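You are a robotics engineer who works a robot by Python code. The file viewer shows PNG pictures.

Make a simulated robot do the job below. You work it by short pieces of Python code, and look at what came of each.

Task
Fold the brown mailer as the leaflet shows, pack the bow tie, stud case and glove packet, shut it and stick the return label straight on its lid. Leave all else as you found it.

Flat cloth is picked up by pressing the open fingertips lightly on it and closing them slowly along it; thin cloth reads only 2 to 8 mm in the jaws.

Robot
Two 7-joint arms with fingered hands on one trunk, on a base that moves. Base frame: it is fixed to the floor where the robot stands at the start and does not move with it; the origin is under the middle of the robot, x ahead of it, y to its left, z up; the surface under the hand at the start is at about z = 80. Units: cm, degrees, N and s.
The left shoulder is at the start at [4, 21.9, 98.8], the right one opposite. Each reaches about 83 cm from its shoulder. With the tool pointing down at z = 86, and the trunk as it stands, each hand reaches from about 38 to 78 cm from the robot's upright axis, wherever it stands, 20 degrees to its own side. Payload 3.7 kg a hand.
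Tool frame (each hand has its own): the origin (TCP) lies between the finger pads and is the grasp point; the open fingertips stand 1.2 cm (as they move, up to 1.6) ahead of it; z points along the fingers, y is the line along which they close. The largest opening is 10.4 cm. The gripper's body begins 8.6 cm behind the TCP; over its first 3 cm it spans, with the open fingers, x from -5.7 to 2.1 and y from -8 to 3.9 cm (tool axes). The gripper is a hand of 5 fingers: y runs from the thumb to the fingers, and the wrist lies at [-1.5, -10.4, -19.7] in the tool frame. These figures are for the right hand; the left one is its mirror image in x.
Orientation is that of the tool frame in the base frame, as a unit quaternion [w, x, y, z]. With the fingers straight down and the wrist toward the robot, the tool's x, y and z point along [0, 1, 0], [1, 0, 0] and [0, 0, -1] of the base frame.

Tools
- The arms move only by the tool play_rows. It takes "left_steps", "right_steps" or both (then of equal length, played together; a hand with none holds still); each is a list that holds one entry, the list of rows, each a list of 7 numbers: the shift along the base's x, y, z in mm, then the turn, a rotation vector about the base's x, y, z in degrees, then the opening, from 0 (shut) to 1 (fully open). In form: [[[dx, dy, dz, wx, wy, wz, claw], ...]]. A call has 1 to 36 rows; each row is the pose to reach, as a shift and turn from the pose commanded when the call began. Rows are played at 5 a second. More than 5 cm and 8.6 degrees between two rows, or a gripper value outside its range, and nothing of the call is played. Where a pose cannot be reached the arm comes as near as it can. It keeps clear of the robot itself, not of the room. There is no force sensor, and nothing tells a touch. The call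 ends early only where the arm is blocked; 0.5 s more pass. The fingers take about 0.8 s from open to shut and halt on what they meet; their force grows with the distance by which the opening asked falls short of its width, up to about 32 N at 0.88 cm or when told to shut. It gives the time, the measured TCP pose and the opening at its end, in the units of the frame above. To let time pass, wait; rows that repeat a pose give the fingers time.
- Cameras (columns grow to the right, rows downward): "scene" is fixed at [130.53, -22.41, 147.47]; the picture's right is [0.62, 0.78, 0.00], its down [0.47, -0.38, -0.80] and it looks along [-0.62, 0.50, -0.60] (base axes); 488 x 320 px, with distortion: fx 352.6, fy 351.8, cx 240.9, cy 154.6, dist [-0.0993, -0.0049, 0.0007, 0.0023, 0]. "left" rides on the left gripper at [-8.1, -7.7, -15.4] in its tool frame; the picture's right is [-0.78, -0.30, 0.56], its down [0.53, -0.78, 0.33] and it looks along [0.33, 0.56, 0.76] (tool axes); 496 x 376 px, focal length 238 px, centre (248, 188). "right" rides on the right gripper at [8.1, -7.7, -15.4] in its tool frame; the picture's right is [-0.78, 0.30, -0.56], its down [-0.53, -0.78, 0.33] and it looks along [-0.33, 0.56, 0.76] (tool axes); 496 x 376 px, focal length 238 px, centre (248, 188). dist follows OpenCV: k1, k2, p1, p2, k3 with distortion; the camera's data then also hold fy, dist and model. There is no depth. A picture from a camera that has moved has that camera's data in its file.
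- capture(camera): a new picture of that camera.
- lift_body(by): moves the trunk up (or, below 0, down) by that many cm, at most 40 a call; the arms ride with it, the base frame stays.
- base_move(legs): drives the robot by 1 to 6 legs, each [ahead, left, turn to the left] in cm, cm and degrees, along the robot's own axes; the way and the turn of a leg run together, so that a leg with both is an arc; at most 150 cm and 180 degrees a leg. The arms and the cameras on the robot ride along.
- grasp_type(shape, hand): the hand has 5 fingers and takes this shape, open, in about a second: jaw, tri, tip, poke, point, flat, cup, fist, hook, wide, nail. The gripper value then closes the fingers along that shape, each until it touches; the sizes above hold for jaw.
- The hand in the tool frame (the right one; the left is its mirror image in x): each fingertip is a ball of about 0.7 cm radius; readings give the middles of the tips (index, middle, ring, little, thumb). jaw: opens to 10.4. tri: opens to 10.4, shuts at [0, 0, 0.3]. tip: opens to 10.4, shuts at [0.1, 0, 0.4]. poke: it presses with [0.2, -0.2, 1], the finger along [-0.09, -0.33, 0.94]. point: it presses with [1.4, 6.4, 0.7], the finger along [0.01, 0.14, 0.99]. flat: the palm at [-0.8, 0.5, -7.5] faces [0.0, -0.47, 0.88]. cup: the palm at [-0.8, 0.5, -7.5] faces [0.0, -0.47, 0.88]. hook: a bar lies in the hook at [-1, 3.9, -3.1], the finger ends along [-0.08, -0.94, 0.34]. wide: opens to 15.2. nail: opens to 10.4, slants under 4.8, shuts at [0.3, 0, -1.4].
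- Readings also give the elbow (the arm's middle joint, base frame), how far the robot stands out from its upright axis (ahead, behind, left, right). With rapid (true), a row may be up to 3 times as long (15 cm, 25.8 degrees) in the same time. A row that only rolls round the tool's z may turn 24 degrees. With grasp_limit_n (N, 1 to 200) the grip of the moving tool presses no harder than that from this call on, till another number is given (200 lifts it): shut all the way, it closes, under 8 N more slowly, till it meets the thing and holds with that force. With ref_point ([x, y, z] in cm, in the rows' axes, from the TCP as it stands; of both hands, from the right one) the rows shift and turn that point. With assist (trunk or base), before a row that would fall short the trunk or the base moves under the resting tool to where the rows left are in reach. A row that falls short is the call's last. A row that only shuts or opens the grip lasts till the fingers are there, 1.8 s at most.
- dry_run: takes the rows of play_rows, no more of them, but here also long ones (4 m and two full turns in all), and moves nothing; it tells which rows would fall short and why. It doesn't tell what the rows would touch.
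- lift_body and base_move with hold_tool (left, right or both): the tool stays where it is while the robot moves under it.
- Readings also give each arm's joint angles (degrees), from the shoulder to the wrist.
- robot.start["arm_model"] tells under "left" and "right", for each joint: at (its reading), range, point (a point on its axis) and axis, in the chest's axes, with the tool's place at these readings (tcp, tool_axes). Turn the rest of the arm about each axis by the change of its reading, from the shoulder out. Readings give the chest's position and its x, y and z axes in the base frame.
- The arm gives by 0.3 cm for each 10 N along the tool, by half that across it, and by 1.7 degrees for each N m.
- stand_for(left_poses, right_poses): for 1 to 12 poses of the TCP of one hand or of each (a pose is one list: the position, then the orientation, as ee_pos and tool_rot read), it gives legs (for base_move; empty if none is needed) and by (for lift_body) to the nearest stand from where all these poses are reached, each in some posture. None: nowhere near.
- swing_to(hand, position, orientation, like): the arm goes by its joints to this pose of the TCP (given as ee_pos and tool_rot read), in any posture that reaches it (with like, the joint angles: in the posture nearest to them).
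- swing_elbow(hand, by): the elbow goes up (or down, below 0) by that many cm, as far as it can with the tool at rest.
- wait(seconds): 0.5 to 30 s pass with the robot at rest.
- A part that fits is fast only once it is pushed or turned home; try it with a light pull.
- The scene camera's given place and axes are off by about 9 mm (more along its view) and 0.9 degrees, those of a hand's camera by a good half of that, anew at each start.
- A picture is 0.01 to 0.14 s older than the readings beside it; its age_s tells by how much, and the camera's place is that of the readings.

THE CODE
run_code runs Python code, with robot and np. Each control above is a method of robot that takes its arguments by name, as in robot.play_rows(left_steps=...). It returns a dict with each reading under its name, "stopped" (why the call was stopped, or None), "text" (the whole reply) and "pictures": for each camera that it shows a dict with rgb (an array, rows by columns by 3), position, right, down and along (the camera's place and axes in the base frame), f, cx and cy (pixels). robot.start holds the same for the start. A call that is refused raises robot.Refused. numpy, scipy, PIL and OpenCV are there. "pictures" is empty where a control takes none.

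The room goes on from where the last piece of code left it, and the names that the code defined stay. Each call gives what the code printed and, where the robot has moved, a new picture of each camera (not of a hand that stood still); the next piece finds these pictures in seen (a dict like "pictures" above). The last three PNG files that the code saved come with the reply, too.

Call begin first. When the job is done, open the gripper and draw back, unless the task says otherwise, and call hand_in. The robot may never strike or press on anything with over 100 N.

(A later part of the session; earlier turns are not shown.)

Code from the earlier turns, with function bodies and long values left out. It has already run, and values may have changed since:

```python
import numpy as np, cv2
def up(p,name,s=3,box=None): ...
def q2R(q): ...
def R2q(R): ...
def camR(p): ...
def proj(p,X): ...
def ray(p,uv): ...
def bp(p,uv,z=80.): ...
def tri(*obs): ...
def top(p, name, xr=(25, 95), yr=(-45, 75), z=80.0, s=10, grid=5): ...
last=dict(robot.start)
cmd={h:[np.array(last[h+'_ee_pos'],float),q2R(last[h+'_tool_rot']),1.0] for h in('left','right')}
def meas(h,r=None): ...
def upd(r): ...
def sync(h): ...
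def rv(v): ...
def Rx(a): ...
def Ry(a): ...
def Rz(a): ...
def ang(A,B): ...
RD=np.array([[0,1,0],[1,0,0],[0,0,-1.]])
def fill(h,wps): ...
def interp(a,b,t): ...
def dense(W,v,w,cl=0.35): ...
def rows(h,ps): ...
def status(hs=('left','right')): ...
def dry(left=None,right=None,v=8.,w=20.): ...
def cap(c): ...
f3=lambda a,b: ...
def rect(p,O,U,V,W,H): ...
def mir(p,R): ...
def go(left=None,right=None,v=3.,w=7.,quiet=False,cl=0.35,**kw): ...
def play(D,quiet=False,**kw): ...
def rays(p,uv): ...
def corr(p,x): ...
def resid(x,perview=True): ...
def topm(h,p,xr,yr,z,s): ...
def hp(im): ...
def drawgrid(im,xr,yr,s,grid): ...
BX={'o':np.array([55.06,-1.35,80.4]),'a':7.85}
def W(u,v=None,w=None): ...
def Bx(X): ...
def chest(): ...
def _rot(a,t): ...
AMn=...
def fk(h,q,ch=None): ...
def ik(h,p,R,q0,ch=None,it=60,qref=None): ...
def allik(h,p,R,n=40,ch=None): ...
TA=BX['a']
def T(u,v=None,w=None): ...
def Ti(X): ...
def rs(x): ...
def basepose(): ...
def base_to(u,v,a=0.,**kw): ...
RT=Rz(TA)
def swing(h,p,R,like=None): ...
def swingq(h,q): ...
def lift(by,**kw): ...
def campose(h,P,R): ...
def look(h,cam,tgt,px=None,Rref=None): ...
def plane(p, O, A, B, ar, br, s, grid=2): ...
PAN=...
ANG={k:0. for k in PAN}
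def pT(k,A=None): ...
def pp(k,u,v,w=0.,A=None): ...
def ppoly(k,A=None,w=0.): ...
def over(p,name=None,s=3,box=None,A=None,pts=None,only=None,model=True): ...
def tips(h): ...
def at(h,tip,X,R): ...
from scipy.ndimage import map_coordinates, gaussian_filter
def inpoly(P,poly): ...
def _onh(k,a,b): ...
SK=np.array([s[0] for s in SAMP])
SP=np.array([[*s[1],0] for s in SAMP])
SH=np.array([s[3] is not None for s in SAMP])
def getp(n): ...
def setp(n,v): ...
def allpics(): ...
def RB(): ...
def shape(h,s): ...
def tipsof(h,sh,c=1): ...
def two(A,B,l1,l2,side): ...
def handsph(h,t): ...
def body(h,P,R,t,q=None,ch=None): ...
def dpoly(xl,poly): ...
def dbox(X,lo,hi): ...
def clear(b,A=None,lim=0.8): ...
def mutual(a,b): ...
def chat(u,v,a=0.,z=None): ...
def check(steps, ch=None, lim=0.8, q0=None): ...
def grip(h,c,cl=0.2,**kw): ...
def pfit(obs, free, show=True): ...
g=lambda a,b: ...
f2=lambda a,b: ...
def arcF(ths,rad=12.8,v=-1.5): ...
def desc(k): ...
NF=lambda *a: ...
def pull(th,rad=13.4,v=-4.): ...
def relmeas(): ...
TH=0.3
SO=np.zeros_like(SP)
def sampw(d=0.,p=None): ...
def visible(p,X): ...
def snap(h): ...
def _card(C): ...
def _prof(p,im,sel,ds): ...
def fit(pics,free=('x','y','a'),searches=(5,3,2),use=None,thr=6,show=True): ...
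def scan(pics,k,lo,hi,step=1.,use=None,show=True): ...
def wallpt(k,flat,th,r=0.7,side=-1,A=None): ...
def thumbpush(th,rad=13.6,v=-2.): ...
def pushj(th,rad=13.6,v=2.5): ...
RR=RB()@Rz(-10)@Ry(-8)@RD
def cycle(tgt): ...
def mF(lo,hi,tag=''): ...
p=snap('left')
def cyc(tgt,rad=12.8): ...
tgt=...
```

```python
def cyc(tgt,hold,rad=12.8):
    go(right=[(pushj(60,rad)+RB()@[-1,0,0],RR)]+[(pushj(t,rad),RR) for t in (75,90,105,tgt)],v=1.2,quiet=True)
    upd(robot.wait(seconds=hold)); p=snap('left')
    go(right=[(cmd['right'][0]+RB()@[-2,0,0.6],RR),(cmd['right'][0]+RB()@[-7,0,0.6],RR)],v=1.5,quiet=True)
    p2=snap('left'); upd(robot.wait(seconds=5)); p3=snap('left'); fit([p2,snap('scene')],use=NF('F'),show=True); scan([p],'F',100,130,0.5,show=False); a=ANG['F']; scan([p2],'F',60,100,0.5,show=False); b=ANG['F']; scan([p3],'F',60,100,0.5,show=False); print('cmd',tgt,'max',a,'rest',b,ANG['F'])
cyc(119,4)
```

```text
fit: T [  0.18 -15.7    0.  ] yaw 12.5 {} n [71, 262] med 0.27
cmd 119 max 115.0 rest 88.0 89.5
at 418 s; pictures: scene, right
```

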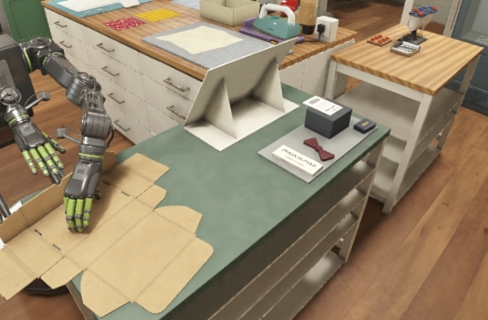

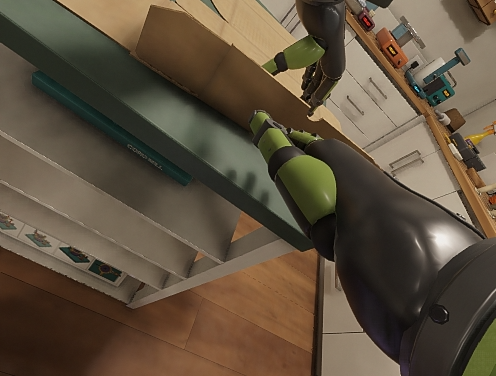

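```python
ANG['F']=89.
saved=(BX['o'].copy(),BX['a'])
BX['o']=T(-2,-13.5,0); BX['a']=TA-35
def frame(y,z):
    z=np.array(z,float)/np.linalg.norm(z); y=np.array(y,float); y=y-(y@z)*z; y/=np.linalg.norm(y); return np.c_[np.cross(y,z),y,z]
def lidpose(th,bend,c=0.5,fu=19.5,fv=-10.3,roll=None):
    A=dict(ANG); A['B']=th; A['lid']=bend
    R,t=pT('lid',A); n=RB()@R@[0,0,-1.]; z=RB()@[0,1,0.]
    Rr=frame(n,z); X=pp('lid',fu,fv,-TH-0.7,A); return at('right',tipsof('right','jaw',c)[1],X,Rr),Rr
RL=RB()@Rz(-5)@Ry(9)@RD; PLh=at('left',tipsof('left','flat')[1],W(5.0,-5,0.6),RL)
st=[{'left':(PLh,RL,'flat',1),'right':(*lidpose(th,b),'jaw',0.5),'A':{'B':th,'lid':b}} for th,b in ((0,0),(25,12),(50,12),(75,12),(90,12),(100,12),(110,12))]
RL2=RB()@Rz(-5)@Ry(0)@RD; PL2=at('left',tipsof('left','flat')[1],W(-8.5,-6,2.5),RL2)
st+=[{'left':(PL2,RL2,'flat',1),'right':(*lidpose(th,b),'jaw',0.5),'A':{'B':th,'lid':b}} for th,b in ((100,12),(120,12))]
check(st,chat(-60,-28),q0={'right':[60,30,-40,100,60,-30,-100]})
BX['o'],BX['a']=saved
```

```text
0 {'B': 0, 'lid': 0}  L [71, 42, -64, 101, 71, -78, 15] {'base': ('mid2', -0.1), 'table': ('mid2', 0.1)} R IK!13.5 [66, 30, -65, 70, 89, -45, -171] {'lid': ('mid2', 0.1), 'wR': ('ring2', 0.2)} M('mid2', 'lit2', 12.2)
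1 {'B': 25, 'lid': 12}  L [71, 42, -64, 101, 71, -78, 15] {'base': ('mid2', -0.1), 'table': ('mid2', 0.1)} R IK!1.4 [119, 18, -146, 92, -9, -18, -80] {'lid': ('mid2', 0.1), 'wR': ('ring2', 0.2)} M('idx2', 'lit2', 11.7)
2 {'B': 50, 'lid': 12}  L [71, 42, -64, 101, 71, -78, 15] {'base': ('mid2', -0.1), 'table': ('mid2', 0.1)} R IK!0.2 [121, 14, -146, 104, -1, -45, -104] {'lid': ('mid2', 0.1), 'wR': ('ring2', 0.2)} M('idx1', 'th2', 9.7)
3 {'B': 75, 'lid': 12}  L [71, 42, -64, 101, 71, -78, 15] {'base': ('mid2', -0.1), 'table': ('mid2', 0.1)} R IK!0.4 [119, 7, -146, 111, -4, -71, -119] {'lid': ('mid2', 0.1), 'wR': ('ring2', 0.2)} M('idx1', 'th2', 6.5)
4 {'B': 90, 'lid': 12}  L [71, 42, -64, 101, 71, -78, 15] {'base': ('mid2', -0.1), 'table': ('mid2', 0.1)} R IK!1.5 [115, 2, -146, 112, -8, -86, -129] {'lid': ('mid2', 0.1), 'wR': ('ring2', 0.2)} M('palm', 'th2', 3.9)
5 {'B': 100, 'lid': 12}  L [71, 42, -64, 101, 71, -78, 15] {'base': ('mid2', -0.1), 'table': ('mid2', 0.1)} R IK!2.0 [112, 0, -146, 111, -12, -94, -137] {'lid': ('mid2', 0.1), 'wR': ('ring2', 0.2)} M('palm', 'th2', 2.6)
6 {'B': 110, 'lid': 12}  L [71, 42, -64, 101, 71, -78, 15] {'base': ('mid2', -0.1), 'table': ('mid2', 0.1)} R IK!2.5 [107, -2, -146, 110, -18, -101, -146] {'lid': ('mid2', 0.1), 'wR': ('ring2', 0.2)} M('th2', 'th2', 1.2)
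7 {'B': 100, 'lid': 12}  L [58, 72, -57, 132, 73, -62, 19] {'F': ('mid2', 0.2)} R IK!2.0 [112, 0, -146, 111, -12, -94, -137] {'lid': ('mid2', 0.1), 'wR': ('ring2', 0.2)} M('idx2', 'th2', 9.8)
8 {'B': 120, 'lid': 12}  L [58, 72, -57, 132, 73, -62, 19] {'F': ('mid2', 0.2)} R IK!2.9 [102, -2, -146, 107, -26, -105, -156] {'lid': ('mid2', 0.1), 'IR': ('wrist', -1.0), 'wR': ('ring2', 0.2)} M('idx2', 'th2', 5.7)
at 418 s; pictures: none, as the robot has not moved
```

```python
def track(h,poses,q0,ch,n=3):
    # follow poses with joint-centering; returns joints and worst margin
    rg=AMn[h]['rg']; mid=rg.mean(1); mid[:4]=[65,35,-50,90]; q=np.array(q0,float); Q=[]; bad=0
    for i,(P,R) in enumerate(poses):
        q,e=ik(h,P,R,q,ch,qref=mid if i else mid,it=30); bad=max(bad,e); Q.append(q.copy())
    Q=np.array(Q); return Q,float(np.minimum(Q-rg[:,0],rg[:,1]-Q).min()),bad
def families(h,poses,ch,n=10):
    out=[]
    for m,q,el in allik(h,*poses[0],n=n,ch=ch):
        if q[1]>88: continue
        Q,mg,bad=track(h,poses,q,ch)
        if not any(np.abs(Q-o[0]).max()<15 for o in out): out.append((Q,mg,bad))
    return sorted(out,key=lambda o:o[2]*10-o[1])
BX['o']=T(-2,-13.5,0); BX['a']=TA-35
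ps=[lidpose(th,b) for th,b in ((0,0),(10,12),(25,12),(45,12),(65,12),(85,12),(100,12),(120,12))]
for ch in((-60,-28,0,100),(-62,-22,0,95),(-55,-40,20,100),(-62,-30,0,90)):
    print(ch)
    for Q,mg,bad in families('right',ps,chat(*ch))[:2]: print('  ',round(mg),round(bad,1),Q[[0,3,5,7]].round().astype(int).tolist())
BX['o'],BX['a']=saved
```

```text
(-60, -28, 0, 100)
   1 0.1 [[50, 2, -4, 68, 44, -81, 136], [34, -22, 2, 102, 4, -70, 94], [15, -22, -13, 113, 0, -39, 67], [6, -9, -25, 109, 22, -5, 27]]
   1 16.8 [[110, 18, -146, 69, -150, -23, 87], [67, 33, -68, 102, -159, 52, -8], [99, 25, -119, 121, -163, 78, 22], [117, -22, -146, 111, -163, 109, 54]]
(-62, -22, 0, 95)
   8 0.0 [[59, -1, 13, 61, 34, -92, 126], [44, -10, 3, 100, 14, -77, 99], [25, -15, -6, 116, 8, -51, 69], [13, -3, -19, 115, 21, -15, 38]]
   1 11.1 [[89, 35, -92, 61, -56, 43, -44], [75, 41, -68, 100, -145, 47, -15], [48, 31, -48, 119, -163, 54, -40], [13, -2, -20, 115, -163, 15, -137]]
(-55, -40, 20, 100)
   1 5.0 [[39, -20, 28, 101, 10, -98, 127], [23, -22, -2, 121, -15, -73, 106], [6, -22, -20, 123, -37, -40, 92], [-8, -22, -20, 115, 14, 2, 11]]
   1 6.6 [[115, 42, -140, 101, 35, -9, -104], [128, 21, -146, 121, 18, -62, -107], [124, -2, -146, 123, 19, -99, -122], [110, -15, -146, 115, 8, -114, -147]]
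(-62, -30, 0, 90)
   1 0.2 [[64, -1, -4, 62, 42, -86, 141], [50, -22, 1, 96, 1, -78, 102], [33, -22, -16, 110, -9, -53, 80], [17, -20, -22, 111, 7, -21, 36]]
   1 8.9 [[97, 26, -98, 62, -57, 40, -32], [90, 30, -79, 96, -144, 52, -5], [107, 24, -108, 112, -163, 68, 13], [135, -22, -146, 113, -163, 95, 54]]
at 418 s; pictures: none, as the robot has not moved
```

```python
def com():
    m=0;c=0
    for k in PAN:
        P=np.array(PAN[k][3]); x,y=P.T; cr=x*np.roll(y,-1)-np.roll(x,-1)*y; a=cr.sum()/2; cx=((x+np.roll(x,-1))*cr).sum()/6/a; cy=((y+np.roll(y,-1))*cr).sum()/6/a
        m+=abs(a); c=c+abs(a)*pp(k,cx,cy)
    return c/m,m
BX['o']=T(1,-12,0); BX['a']=TA-60; print('com',Ti(com()[0]).round(1),com()[1])
def handfit(h,R,sh,c,A,k,X0,n,lo=-3,hi=8):
    # slide the hand (TCP X0) along n until it just touches panel k
    for d in np.arange(hi,lo,-0.1):
        X,r,N=body(h,X0+d*n,R,tipsof(h,sh,c)); Rk,t=pT(k,A)
        if (dpoly((Bx(X)-t)@Rk,PAN[k][3])-0.05-r).min()<0: break
    return X0+d*n
def dpoly(xl,poly):
    poly=np.array(poly,float); d=np.full(len(xl),1e9)
    for a,b in zip(poly,np.roll(poly,-1,0)):
        s=np.clip((xl[:,:2]-a)@(b-a)/((b-a)@(b-a)),0,1); d=np.minimum(d,np.linalg.norm(xl[:,:2]-a-s[:,None]*(b-a),axis=1))
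    d[inpoly(xl[:,:2],poly)]=0; return np.hypot(d,np.maximum(np.abs(xl[:,2]+TH/2)-TH/2,0))+0.05
def wingpose(th,b,wb):
    A=dict(ANG); A.update(B=th,lid=b,wR=wb); lam=th+b
    R=RB()@Rz(100)@Ry(-16)@RD; t=tipsof('right','flat'); f=np.clip(lam/70,0,1)
    X0=at('right',t[1]*(1-f)+(t[0]+[0,0.9,0.45])*f,pp('wR',23.5,-12.8,-TH,A),R); n=RB()@pT('wR',A)[0]@[0,0,-1.]
    return handfit('right',R,'flat',1,A,'wR',X0,n),R
RL=RB()@Rz(8)@Ry(8)@RD; PLh=at('left',tipsof('left','flat')[1],W(5.3,-7.5,0.6),RL)
seq=((0,0,0),(15,18,10),(45,18,10),(75,18,10),(90,18,10),(100,18,10),(108,18,10))
st=[{'left':(PLh,RL,'flat',1),'right':(*wingpose(*s),'flat',1),'A':dict(B=s[0],lid=s[1],wR=s[2])} for s in seq]
check(st,chat(-62,-28,0,100))
BX['o'],BX['a']=saved
```

```text
com [  5.  -18.9   0.4] 1861.1600000000003
0 {'B': 0, 'lid': 0, 'wR': 0}  L [71, 42, -60, 95, 79, -79, -4] {'base': ('mid2', -0.1), 'table': ('mid2', 0.1)} R [52, 50, -62, 98, 64, -38, 3] {'wR': ('idx1', -0.0)} M('idx2', 'th2', 16.0)
1 {'B': 15, 'lid': 18, 'wR': 10}  L [71, 42, -60, 95, 79, -79, -4] {'base': ('mid2', -0.1), 'table': ('mid2', 0.1)} R [59, 52, -56, 102, 71, -49, 4] {'wR': ('idx2', 0.0)} M('idx2', 'th2', 16.8)
2 {'B': 45, 'lid': 18, 'wR': 10}  L [71, 42, -60, 95, 79, -79, -4] {'base': ('mid2', -0.1), 'table': ('mid2', 0.1)} R [69, 47, -54, 108, 69, -62, 15] {'wR': ('idx2', -0.0)} M('idx1', 'idx2', 14.7)
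3 {'B': 75, 'lid': 18, 'wR': 10}  L [71, 42, -60, 95, 79, -79, -4] {'base': ('mid2', -0.1), 'table': ('mid2', 0.1)} R [75, 39, -57, 115, 62, -70, 31] {'wR': ('idx2', -0.0)} M('idx1', 'idx2', 10.9)
4 {'B': 90, 'lid': 18, 'wR': 10}  L [71, 42, -60, 95, 79, -79, -4] {'base': ('mid2', -0.1), 'table': ('mid2', 0.1)} R [76, 34, -59, 118, 57, -74, 38] {'wR': ('idx2', 0.0)} M('palm', 'idx2', 8.3)
5 {'B': 100, 'lid': 18, 'wR': 10}  L [71, 42, -60, 95, 79, -79, -4] {'base': ('mid2', -0.1), 'table': ('mid2', 0.1)} R [75, 30, -60, 120, 53, -76, 42] {'wR': ('idx2', -0.0)} M('palm', 'idx2', 5.9)
6 {'B': 108, 'lid': 18, 'wR': 10}  L [71, 42, -60, 95, 79, -79, -4] {'base': ('mid2', -0.1), 'table': ('mid2', 0.1)} R [75, 28, -62, 121, 50, -77, 45] {'wR': ('idx2', -0.0)} M('palm', 'idx2', 4.1)
at 418 s; pictures: none, as the robot has not moved
```

```python
go(left=[(cmd['left'][0]+[0,0,13],None)],right=[(cmd['right'][0]+[-2,-8,14],None)],quiet=True); sync('left')
go(right=[(T(-26,-42,22),RT@Rz(25)@Ry(-10)@RD)],left=[(T(-10,-8,16),RT@Rz(0)@RD,0.45)],quiet=True)
base_to(-62,-24)
pics=allpics(); fit(pics,('x','y','a','F'))
def gripF(o,a,v=4.0,w=4.3,tilt=0):
    return o+Rz(a)@[-7.55,v,w], Rz(a)@Ry(tilt)@RD
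o0,a0=BX['o'].copy(),BX['a']; o1,a1=T(1,-12,0),TA-60
path=[gripF(o0+(o1-o0)*min(1,t*2),a0+(a1-a0)*t) for t in np.linspace(0,1,13)]
g0=path[0]
print(dry(left=[(g0[0]+[0,0,7],g0[1])]+path,v=20,w=30)[:400])
go(left=[(g0[0]+[0,0,7],g0[1]),g0],v=2); print(Bx(tips('left')).round(2))
```

```text
base [-61.4 -24.3   0. ] -0.1 None {}
fit: T [  0.31 -15.61   0.  ] yaw 12.3 {'F': (86.8, 0.2)} n [267, 310, 333] med 0.45
every row is in reach
left fingertips at the last pose, as now bent (base frame): [[57.5, -7.3, 84.5], [58.9, -6.3, 84.5], [60.2, -5.3, 84.8], [61.5, -4.5, 86.1], [54.2, -2.1, 84.6]]
left pos [ 49.01 -15.47  84.85] err [-0.03  0.15  0.15] rot err 0.2 gap 4.76 J [77.3, 30.0, -68.3, 103.5, 45.4, -99.3, 73.6] elb [23.78, 6.42, 96.3]
[[ -4.53   3.55   4.01]
 [ -4.33   5.22   4.06]
 [ -4.44   6.96   4.41]
 [ -4.19   8.44   5.63]
 [-10.62   4.1    4.16]]
at 428 s; pictures: scene, right, left
```

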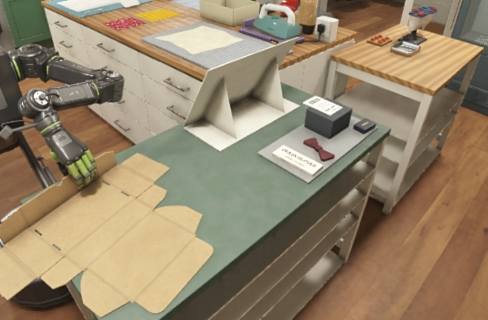

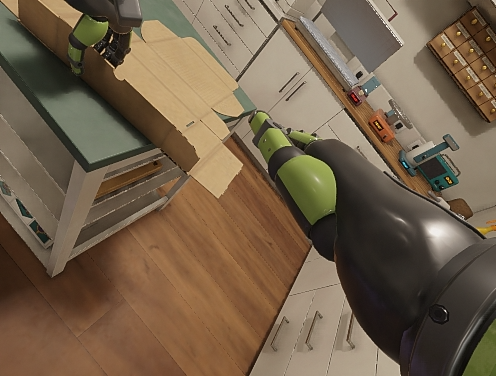

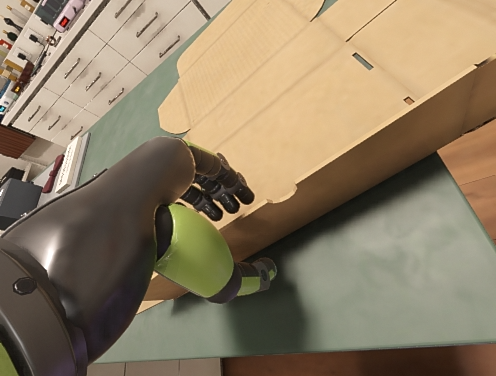

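```python
grip('left',0,cl=0.08,grasp_limit_n=15); print(last['left_finger_gap'],last['left_fingertips'])
go(left=path[1:7],v=1,w=4)
BX['o']=o1.copy(); BX['a']=a0+(a1-a0)*0.5
pics=allpics(); fit(pics,searches=(12,8,5,3,2)); over(pics[2],'a.png',3,(0,100,250,320))
```

```text
0.21 [[-0.54, 0.85, 0.42], [1.16, 0.61, 0.47], [2.69, 0.57, 0.05], [4.33, 0.65, -1.18], [0.0, -1.01, 0.32]]
left pos [51.57 -7.15 84.87] err [0.04 0.03 0.17] rot err 0.1 gap 0.1 J [74.1, 44.9, -61.5, 94.2, 66.5, -72.7, 21.0] elb [18.08, 12.82, 96.24]
fit: T [  1.99 -10.16   0.  ] yaw -21.6 {} n [47, 107, 102] med 0.45
at 436 s; pictures: scene, left, a.png
```

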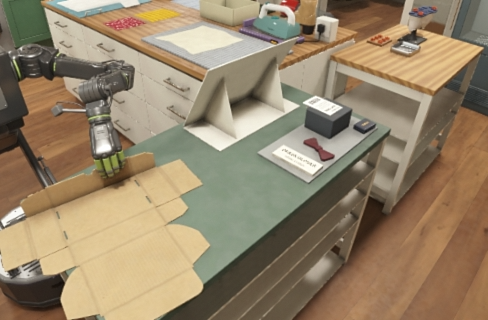

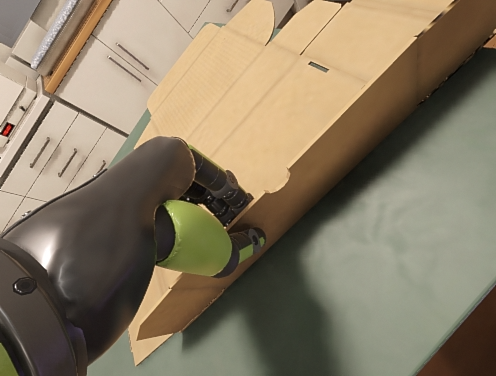

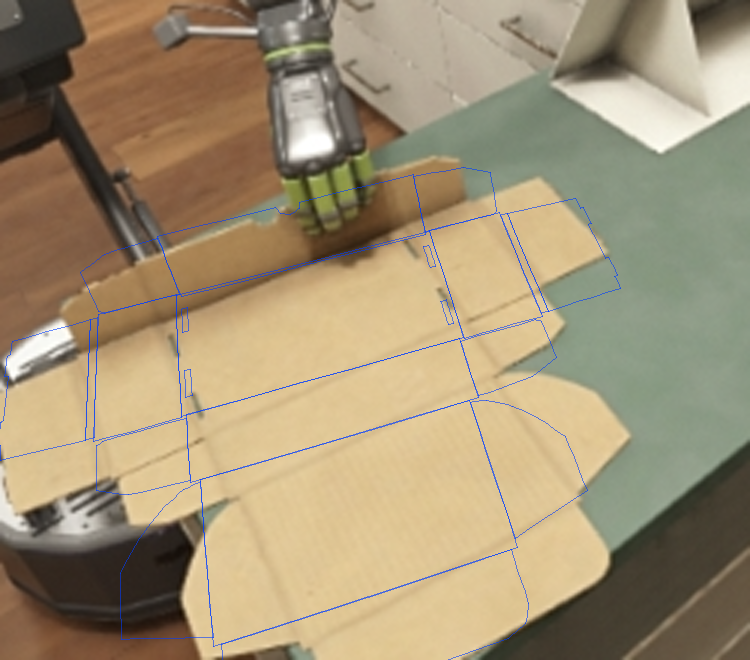

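```python
def coarse(pics,dx=5,da=20,show=True):
    o0,a0=BX['o'].copy(),BX['a']; ms=[]
    for p in pics:
        C=cv2.GaussianBlur(p['rgb'],(3,3),0).astype(float); m=((C[...,0]>C[...,1]*1.08)&(C[...,1]>C[...,2]*1.2)&(C[...,0]<C[...,1]*1.37)&(C[...,0]>70)).astype(np.float32); ms.append(cv2.GaussianBlur(m,(0,0),1.5))
    def loc(d):
        X=np.zeros_like(SP)
        for k in PAN:
            R,t=pT(k); m=SK==k; X[m]=(SP[m]+d*SO[m])@R.T+t
        return X[~SH]
    Xi,Xo=loc(-0.8),loc(0.8)
    def sc(x):
        s=0; R=Rz(a0+x[2]); o=o0+[x[0],x[1],0]
        for p,m in zip(pics,ms):
            a=proj(p,Xi@R.T+o); b=proj(p,Xo@R.T+o); ok=(a[:,0]>0)&(a[:,0]<m.shape[1]-1)&(a[:,1]>0)&(a[:,1]<m.shape[0]-1)
            s+=((map_coordinates(m,a.T[::-1],order=1,mode='nearest')-map_coordinates(m,b.T[::-1],order=1,mode='nearest'))*ok).sum()
        return s
    G=[(x,y,a) for x in np.arange(-dx,dx+.1,1.) for y in np.arange(-dx,dx+.1,1.) for a in np.arange(-da,da+.1,3)]
    v=np.array([sc(g) for g in G]); from scipy.optimize import minimize
    best=min((minimize(lambda x:-sc(x),G[i],method='Nelder-Mead',options=dict(initial_simplex=np.array(G[i])+np.vstack([np.zeros(3),np.diag([.5,.5,1.5])]),maxfev=80)) for i in np.argsort(-v)[:3]),key=lambda r:r.fun)
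    BX['o']=o0+[best.x[0],best.x[1],0]; BX['a']=a0+best.x[2]
    if show: print('coarse',Ti(BX['o']).round(1),round(BX['a']-TA,1),round(-best.fun))
coarse(pics[2:]); fit(pics,('x','y','a','F'))
print(Bx(tips('left')).round(1))
grip('left',0,grasp_limit_n=32)
go(left=path[7:],v=1,w=3)
BX['o']=o1.copy(); BX['a']=a1+10
pics=allpics(); coarse(pics[2:]); fit(pics,('x','y','a','F')); over(pics[2],'a.png',3,(0,100,250,320))
```

```text
coarse [  2.5 -10.9   0. ] -9.6 168
fit: T [  2.35 -10.81   0.  ] yaw -9.6 {'F': (85.4, 0.2)} n [188, 290, 314] med 0.32
[[-6.9  3.5  4. ]
 [-6.8  5.3  4.1]
 [-6.6  6.9  4.6]
 [-6.1  8.3  5.8]
 [-8.1  4.3  4.2]]
left pos [56.17 -4.52 84.74] err [-0.05  0.16  0.04] rot err 0.2 gap 0.0 J [77.7, 33.7, -57.1, 58.5, 91.1, -77.6, -40.6] elb [22.43, 8.32, 97.24]
coarse [  3.  -11.8   0. ] -42.5 142
fit: T [  3.   -11.54   0.  ] yaw -42.5 {'F': (90.5, 0.2)} n [203, 269, 300] med 0.31
at 442 s; pictures: scene, left, a.png
```

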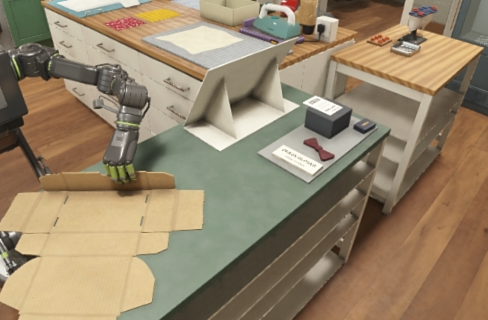

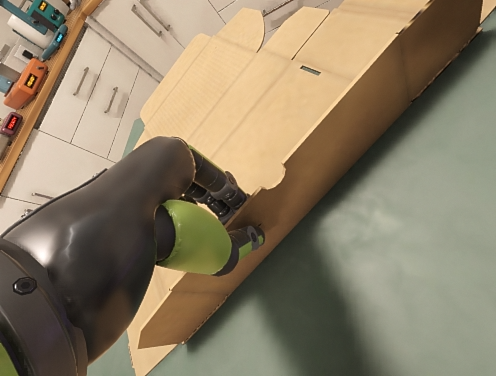

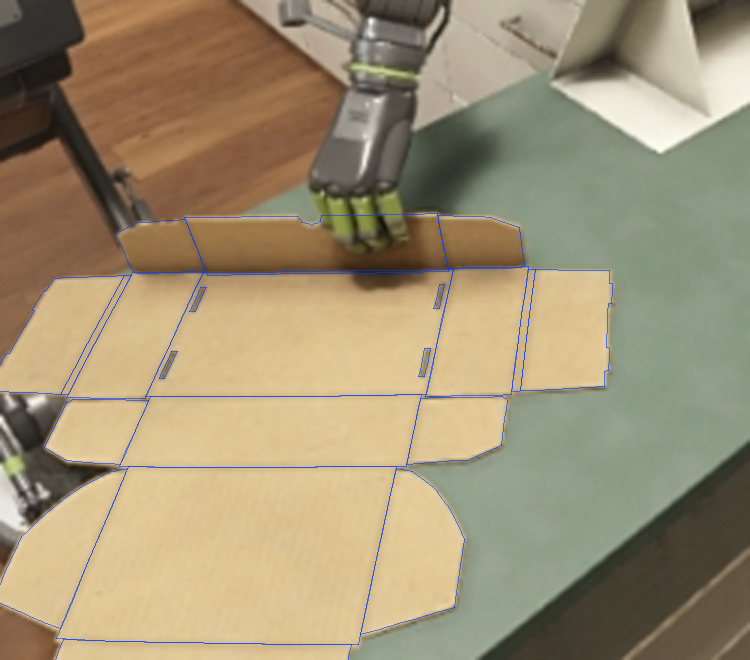

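```python
g=Bx(cmd['left'][0]); Rrel=RB().T@cmd['left'][1]; oa,aa=BX['o'].copy(),BX['a']
ob,ab=T(0.5,-12,0),TA-58
go(left=[(oa+(ob-oa)*t+Rz(aa+(ab-aa)*t)@g,Rz(aa+(ab-aa)*t)@Rrel) for t in np.linspace(0.2,1,5)],v=1,w=3)
grip('left',0.45,cl=0.1)
go(left=[(cmd['left'][0]+[0,0,10],None)],quiet=True)
BX['o'],BX['a']=ob,ab
pics=allpics(); coarse(pics[2:],3,9); fit(pics,('x','y','a','F')); print('com',Ti(com()[0]).round(1))
shape('left','flat')
```

```text
left pos [55.85 -4.73 84.92] err [-0.13  0.13  0.22] rot err 0.3 gap 0.0 J [80.0, 28.4, -55.7, 46.4, 95.6, -86.4, -60.4] elb [24.47, 5.65, 98.1]
coarse [  0.2 -11.8   0. ] -58.5 131
fit: T [  0.49 -12.01   0.  ] yaw -58.4 {'F': (89.3, 0.2)} n [246, 287, 303] med 0.28
com [  4.7 -18.8   0.4]
at 451 s; pictures: scene, left
```

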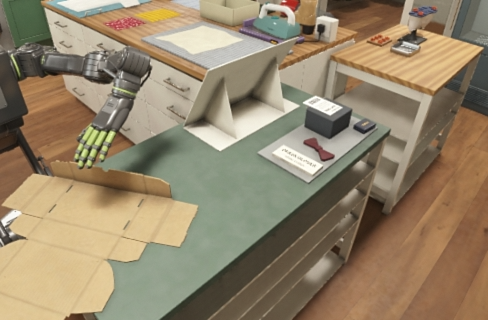

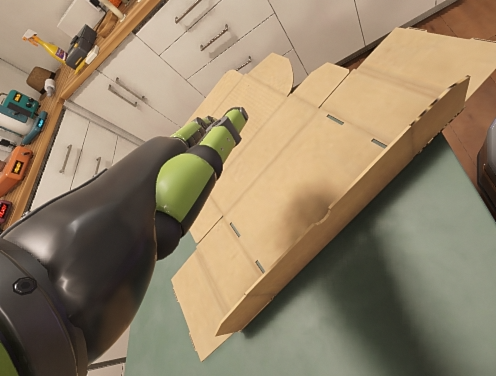

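```python
RL=RB()@Rz(5)@Ry(8)@RD; PLh=at('left',tipsof('left','flat')[1],W(5.6,-7.5,0.6),RL)
P0r,RR=wingpose(0,0,0)
pre=P0r+RB()@[0,-8,-1.5]
check([{'left':(PLh+[0,0,-0.8],RL,'flat',1),'right':(P,RR,'flat',1)} for P in (pre+[0,0,12],pre,P0r+[0,0,-1.5])])
print(dry(left=[(PLh+[0,0,12],RL),(PLh,RL),(PLh,RL)],right=[(pre+[0,0,12],RR),(pre,RR),(P0r,RR)])[:200])
```

```text
0   L [70, 38, -64, 95, 76, -75, -2] {'base': ('mid2', -0.6), 'table': ('mid2', -0.7)} R [52, 72, -53, 113, 85, -42, -7] {} M('idx2', 'idx2', 20.0)
1   L [70, 38, -64, 95, 76, -75, -2] {'base': ('mid2', -0.6), 'table': ('mid2', -0.7)} R [42, 67, -62, 105, 80, -26, -14] {} M('idx2', 'idx2', 20.1)
2   L [70, 38, -64, 95, 76, -75, -2] {'base': ('mid2', -0.6), 'table': ('mid2', -0.7)} R [47, 52, -59, 92, 76, -34, -14] {} M('idx2', 'th2', 16.1)
every row is in reach
left fingertips at the last pose, as now bent (base frame): [[52.5, -23.1, 81.9], [54.8, -22.2, 81.2], [55.9, -20.1, 81.8], [56.0, -17.2, 83.4], [48.0, -22.6, 84.6]]
right finger
at 451 s; pictures: scene
```

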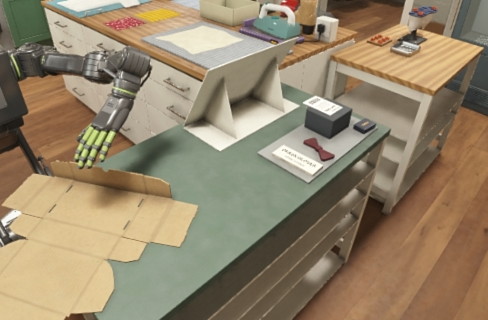

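```python
go(left=[(PLh+[0,0,12],RL)],right=[(pre+[0,0,14],RR)],quiet=True)
go(left=[(PLh+[0,0,1.5],RL)],right=[(pre,RR)],quiet=True)
go(left=[(PLh+[0,0,-0.9],RL)],v=0.6); print(Bx(tips('left')).round(2))
go(right=[(P0r+[0,0,-1.5],RR)],v=2,quiet=True); print(Bx(tips('right')).round(1))
go(right=[wingpose(*s) for s in ((0,0,0),(5,4,2),(12,8,5),(22,13,8),(35,18,10),(45,18,10))],v=1.5)
ANG.update(B=45,lid=18,wR=10)
pics=allpics(); fit(pics,use=NF('B'))
over(pics[2],'a.png',3,(0,60,250,320)); over(pics[0],'b.png',2)
```

```text
left pos [ 46.64 -15.32  79.9 ] err [0.04 0.08 0.23] rot err 1.0 gap 0.0 J [72.6, 39.0, -67.0, 95.7, 77.8, -72.9, -0.7] elb [20.43, 10.19, 94.82]
[[  4.89  -9.86   0.83]
 [  5.74  -7.54   0.28]
 [  4.58  -5.26   0.74]
 [  2.42  -3.34   2.2 ]
 [  1.47 -13.03   3.39]]
[[ 21.4 -14.5  -6. ]
 [ 23.3 -13.   -5.8]
 [ 25.6 -13.4  -5.6]
 [ 28.2 -15.7  -5.4]
 [ 19.3 -19.2  -4.6]]
right pos [ 52.5  -42.53  88.18] err [-0.17  0.11  0.08] rot err 0.5 gap 9.6 J [86.0, 58.6, -80.4, 107.6, 80.8, -44.1, 10.9] elb [25.7, -78.36, 100.99]
fit: T [  0.27 -11.79   0.  ] yaw -57.5 {} n [62, 94, 142] med 0.32
at 462 s; pictures: scene, right, left, a.png, b.png
```

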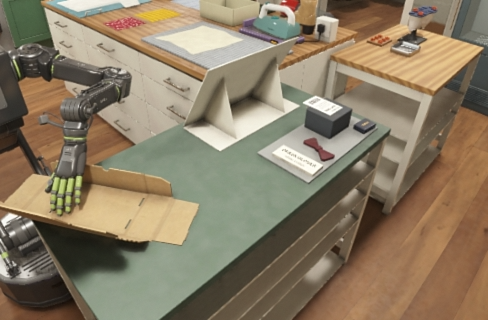

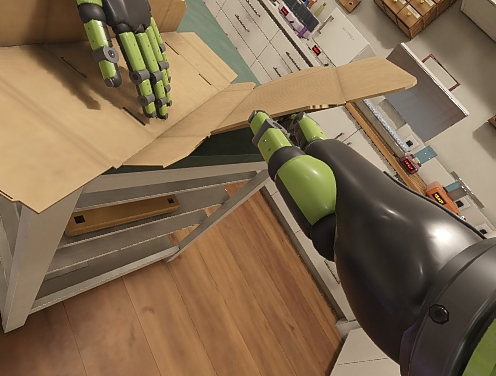

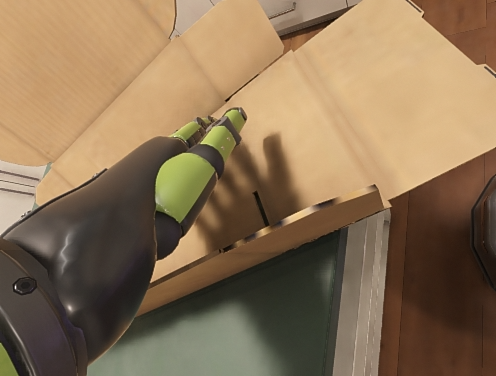

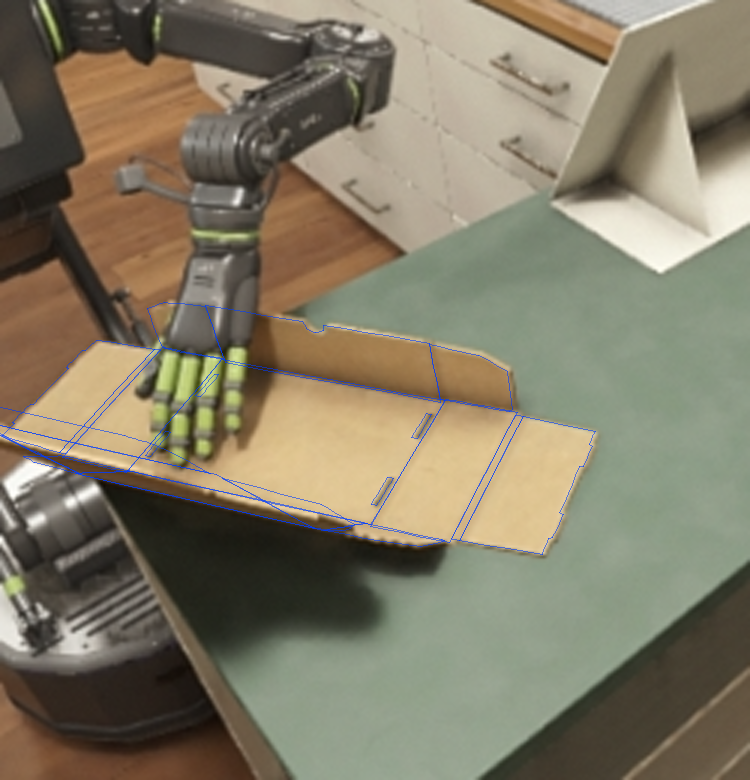

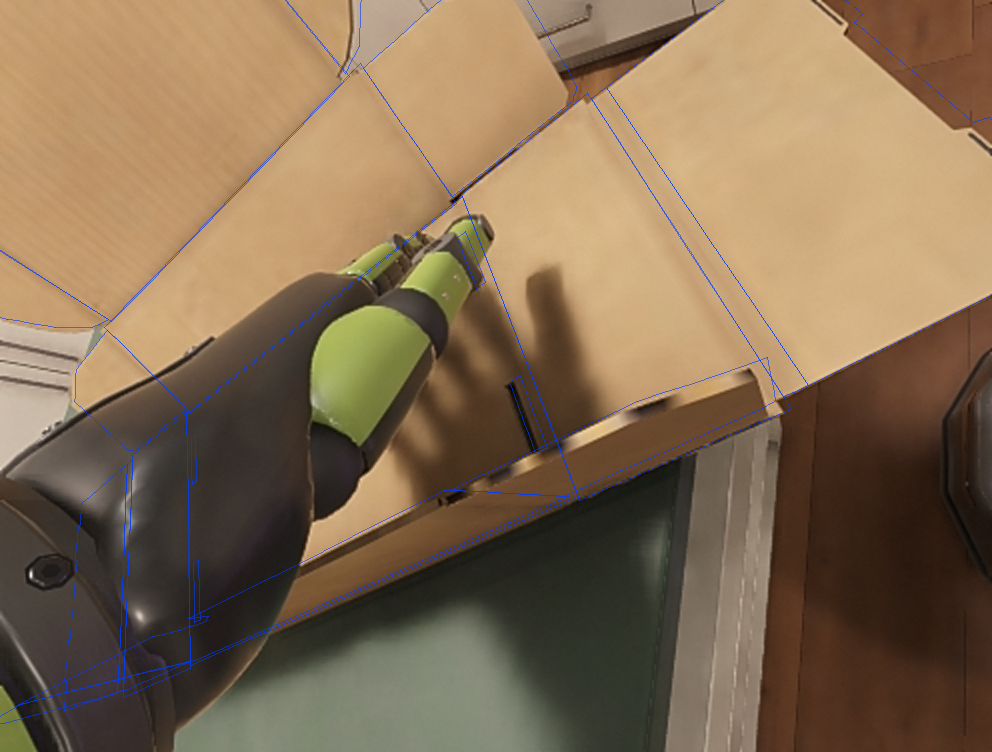

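```python
BX['o']=W(0,0.5,0); fit(pics,('x','y','a','B','lid','wR'),searches=(8,6,4,3,2))
print(Bx(tips('right')).round(1),last['right_fingertips'])
R_,t_=pT('wR'); print('tips in wing',((Bx(tips('right'))-t_)@R_).round(1))
over(pics[1],'a.png',2)
```

```text
fit: T [  0.6 -11.6   0. ] yaw -57.5 {'B': (46.9, 0.4), 'lid': (14.0, 0.6), 'wR': (15.4, 0.6)} n [106, 200, 196] med 0.50
[[ 17.1 -14.7  13.1]
 [ 19.3 -13.2  12.6]
 [ 21.4 -13.8  12.8]
 [ 24.  -16.1  13. ]
 [ 15.1 -19.4  13.9]] [[1.2, 9.63, -2.82], [-1.15, 10.62, -1.96], [-3.22, 9.81, -2.4], [-5.4, 7.3, -3.34], [3.9, 5.69, -4.71]]
tips in wing [[ 24.  -14.5  -1.4]
 [ 24.6 -12.5  -3.1]
 [ 25.8 -12.5  -5. ]
 [ 27.2 -14.2  -7.7]
 [ 23.6 -19.6  -0.6]]
at 462 s; pictures: a.png
```

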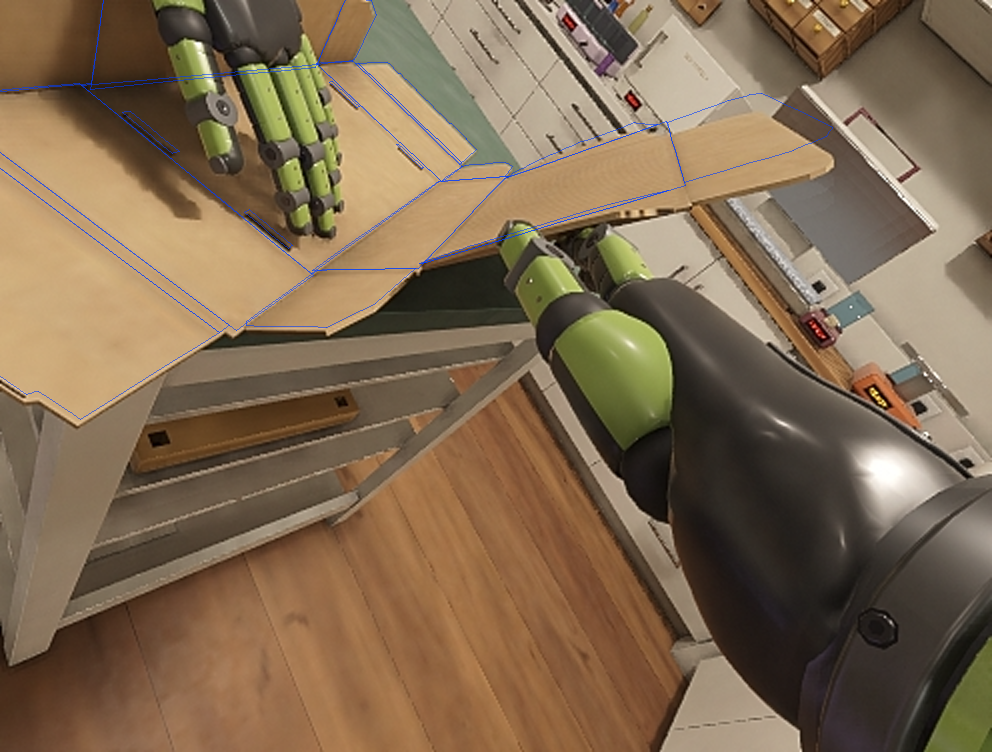

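```python
scan(pics,'lid',0,20); scan(pics,'wR',-5,25); fit(pics,('x','y','a','B','lid','wR','tuck'),searches=(4,3,2))
go(right=[wingpose(*s) for s in ((60,11,10),(75,12,10),(88,12,10),(100,13,10))],v=1.5)
ANG.update(B=100,lid=13,wR=10,tuck=0)
pics=allpics(); fit(pics,use=NF('B'),searches=(8,5,3,2)); scan(pics,'B',80,115,use=['B','eBL','eBR']); scan(pics,'lid',0,30); scan(pics,'wR',-5,25); fit(pics,('x','y','a','B','lid','wR'),searches=(4,3,2))
print(Bx(tips('left')).round(1))
over(pics[2],'a.png',3,(0,60,250,320)); over(pics[1],'b.png',2)
```

```text
scan lid 11.0 per cam [11. 11. 10.] contrast 2.7
scan wR 19.0 per cam [16. 19.  2.] contrast 2.0
fit: T [  0.6  -11.59   0.  ] yaw -57.4 {'B': (46.9, 0.4), 'lid': (10.6, 0.6), 'wR': (18.8, 0.5), 'tuck': (-0.1, 0.7)} n [106, 235, 238] med 0.41
right pos [ 43.98 -31.17  90.91] err [-0.16  0.22  0.19] rot err 0.7 gap 9.6 J [89.9, 45.5, -80.6, 122.0, 61.2, -55.1, 43.3] elb [30.43, -72.93, 102.59]
fit: T [  0.44 -11.68   0.  ] yaw -57.8 {} n [66, 112, 115] med 0.48
scan B 104.0 per cam [103. 104. 100.] contrast 1.7
scan lid 6.0 per cam [9. 6. 6.] contrast 2.0
scan wR 7.0 per cam [13.  7.  7.] contrast 1.5
fit: T [  0.42 -11.7    0.  ] yaw -57.9 {'B': (104.0, 0.3), 'lid': (6.7, 0.4), 'wR': (6.1, 0.8)} n [87, 195, 254] med 0.48
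[[  5.  -10.2   1. ]
 [  5.7  -7.8   0.3]
 [  4.7  -5.6   0.9]
 [  2.5  -3.7   2.3]
 [  1.5 -13.3   3.5]]
at 465 s; pictures: scene, right, a.png, b.png
```

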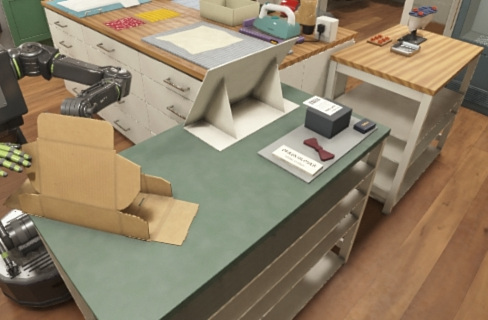

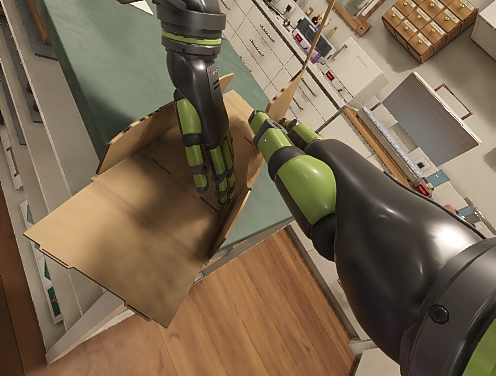

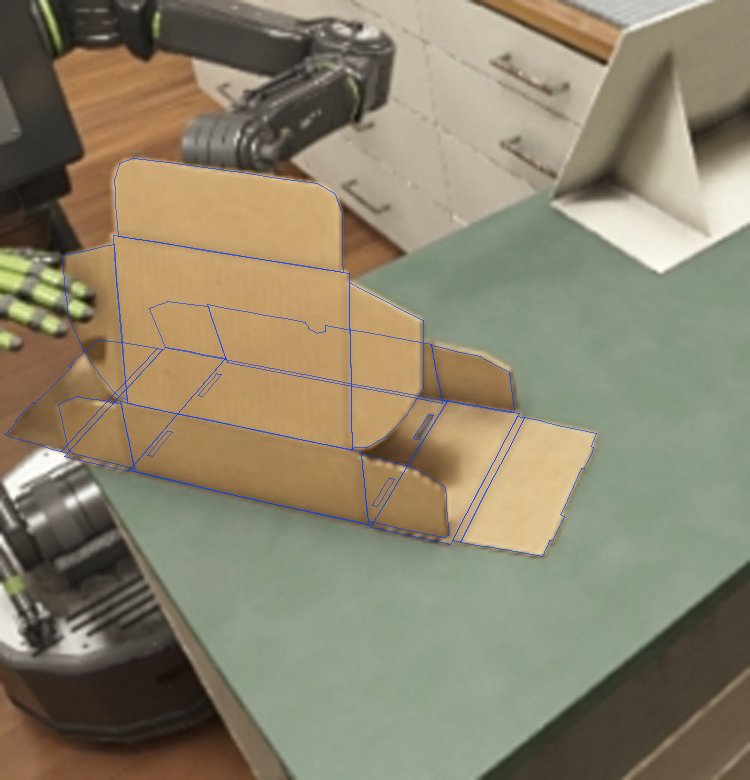

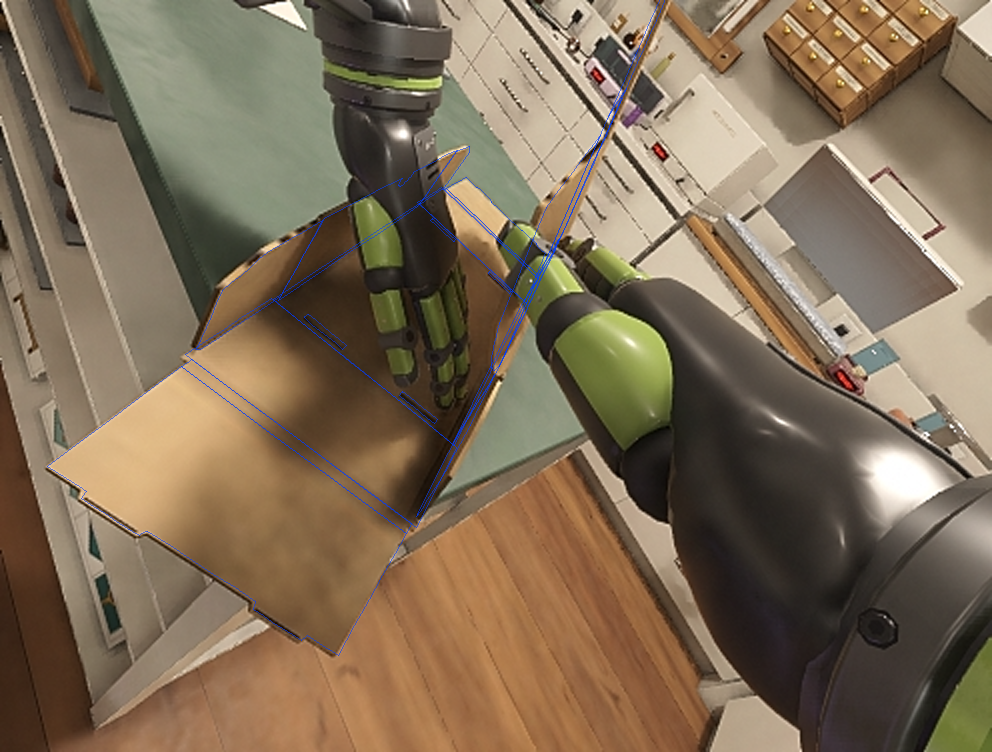

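```python
def now(h): return body(h,*meas(h),last[h+'_fingertips'],last[h+'_joint angles'])
for th in (112,118,123):
    A=dict(ANG,B=th,lid=7); P,R=wingpose(th,7,6)
    print(th,clear(now('left'),A,4),mutual(now('left'),body('right',P,R,last['right_fingertips'])))
def mB(lo,hi,lid=(-5,20)):
    pics=allpics(); fit(pics,use=NF('B'),show=False); scan(pics,'B',lo,hi,use=['B','eBL','eBR'],show=False); scan(pics,'lid',*lid,show=False); scan(pics,'wR',-5,20,show=False); fit(pics,('x','y','a','B','lid','wR'),searches=(4,3,2)); return pics
go(right=[wingpose(*s) for s in ((110,7,6),(117,7,6))],v=1.2,quiet=True)
upd(robot.wait(seconds=2)); ANG['B']=117; pics=mB(105,130)
go(right=[wingpose(*s) for s in ((105,5,4),(90,2,2),(75,0,0),(68,0,0))],v=1.5,quiet=True)
ANG.update(B=88,lid=0,wR=0); pics=mB(70,105,(-8,10))
over(pics[2],'a.png',3,(0,60,250,320))
```

```text
112 {'base': ('mid2', -0.3), 'F': ('th1', 1.1), 'B': ('mid2', 0.7), 'lid': ('idx1', 0.9), 'eFR': ('th1', 1.3), 'eBR': ('idx1', 1.3), 'SR': ('idx2', 1.3), 'wR': ('idx1', 1.1), 'table': ('mid2', -0.2)} ('palm', 'idx2', 5.3)
118 {'base': ('mid2', -0.3), 'F': ('th1', 1.1), 'B': ('idx1', 0.2), 'lid': ('idx1', 0.2), 'tuck': ('fore', 1.6), 'eFR': ('th1', 1.3), 'eBR': ('idx1', 0.8), 'SR': ('idx2', 1.3), 'wR': ('idx1', 0.5), 'table': ('mid2', -0.2)} ('palm', 'idx2', 4.0)
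123 {'base': ('mid2', -0.3), 'F': ('th1', 1.1), 'B': ('idx1', -0.4), 'lid': ('idx1', -0.3), 'tuck': ('fore', -0.8), 'eFR': ('th1', 1.3), 'eBR': ('idx1', 0.6), 'SR': ('idx2', 1.3), 'wR': ('idx1', 0.0), 'table': ('mid2', -0.2)} ('palm', 'idx2', 2.9)
fit: T [  0.45 -11.68   0.  ] yaw -57.9 {'B': (117.1, 0.3), 'lid': (5.2, 0.4), 'wR': (9.9, 0.5)} n [92, 158, 252] med 0.49
fit: T [  0.45 -11.72   0.  ] yaw -58.0 {'B': (79.7, 0.3), 'lid': (1.2, 0.6), 'wR': (4.7, 0.6)} n [105, 247, 263] med 0.50
at 471 s; pictures: scene, right, a.png
```

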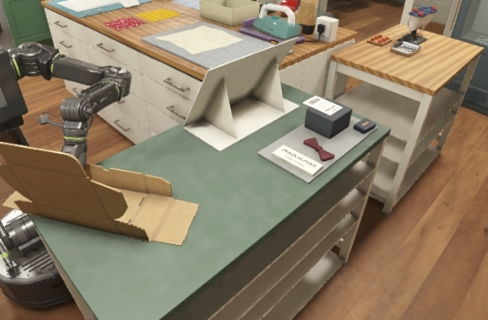

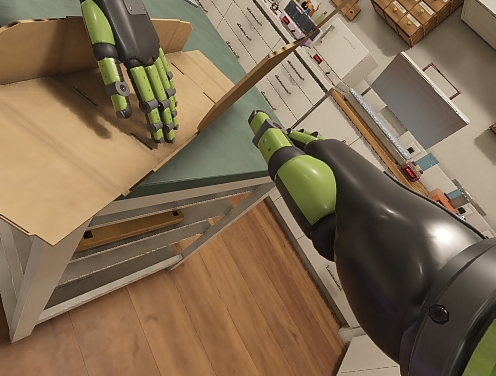

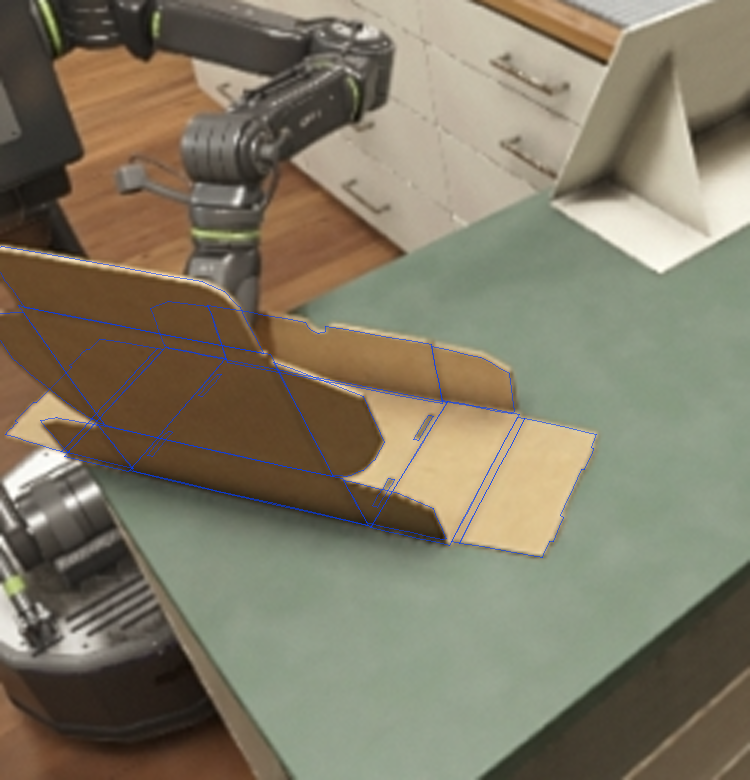

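```python
go(left=[(cmd['left'][0]+[0,0,1.8],None)],quiet=True); sync('left')
RL=RB()@Rz(5)@Ry(8)@RD; PLh=at('left',tipsof('left','flat')[1],W(4.6,-7.5,0.6),RL)
go(left=[(PLh+[0,0,1],RL),(PLh+[0,0,-0.7],RL)],v=0.8,quiet=True); print(clear(now('left'),dict(ANG,B=122,lid=5),3))
def bcyc(tgt,hold):
    go(right=[wingpose(*s) for s in ((80,1,4),(95,4,7),(110,5,9),(tgt,5,10))],v=1.5,quiet=True)
    ANG.update(B=tgt,lid=5,wR=10); upd(robot.wait(seconds=hold)); p1=mB(110,135)
    go(right=[wingpose(*s) for s in ((105,5,6),(90,2,4),(75,0,4),(68,0,4))],v=1.5,quiet=True)
    ANG.update(B=85,lid=1,wR=4); return p1,mB(70,105,(-8,10))
p1,pics=bcyc(121,20)
over(p1[1],'a.png',2,model=False)
```

```text
{'base': ('mid2', -0.2), 'F': ('th1', 0.4), 'B': ('idx1', 0.6), 'lid': ('idx1', 0.6), 'tuck': ('fore', 1.1), 'eFR': ('th1', 0.7), 'eBR': ('idx1', 1.4), 'SR': ('idx2', 1.6), 'wR': ('idx1', 0.9), 'table': ('mid2', -0.1)}
fit: T [  0.35 -11.51   0.  ] yaw -58.2 {'B': (120.2, 0.2), 'lid': (5.4, 0.4), 'wR': (8.0, 0.6)} n [75, 139, 254] med 0.36
fit: T [  0.41 -11.49   0.  ] yaw -58.4 {'B': (96.8, 0.3), 'lid': (1.3, 0.5), 'wR': (3.5, 0.6)} n [71, 201, 268] med 0.49
at 501 s; pictures: scene, right, left, a.png
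```

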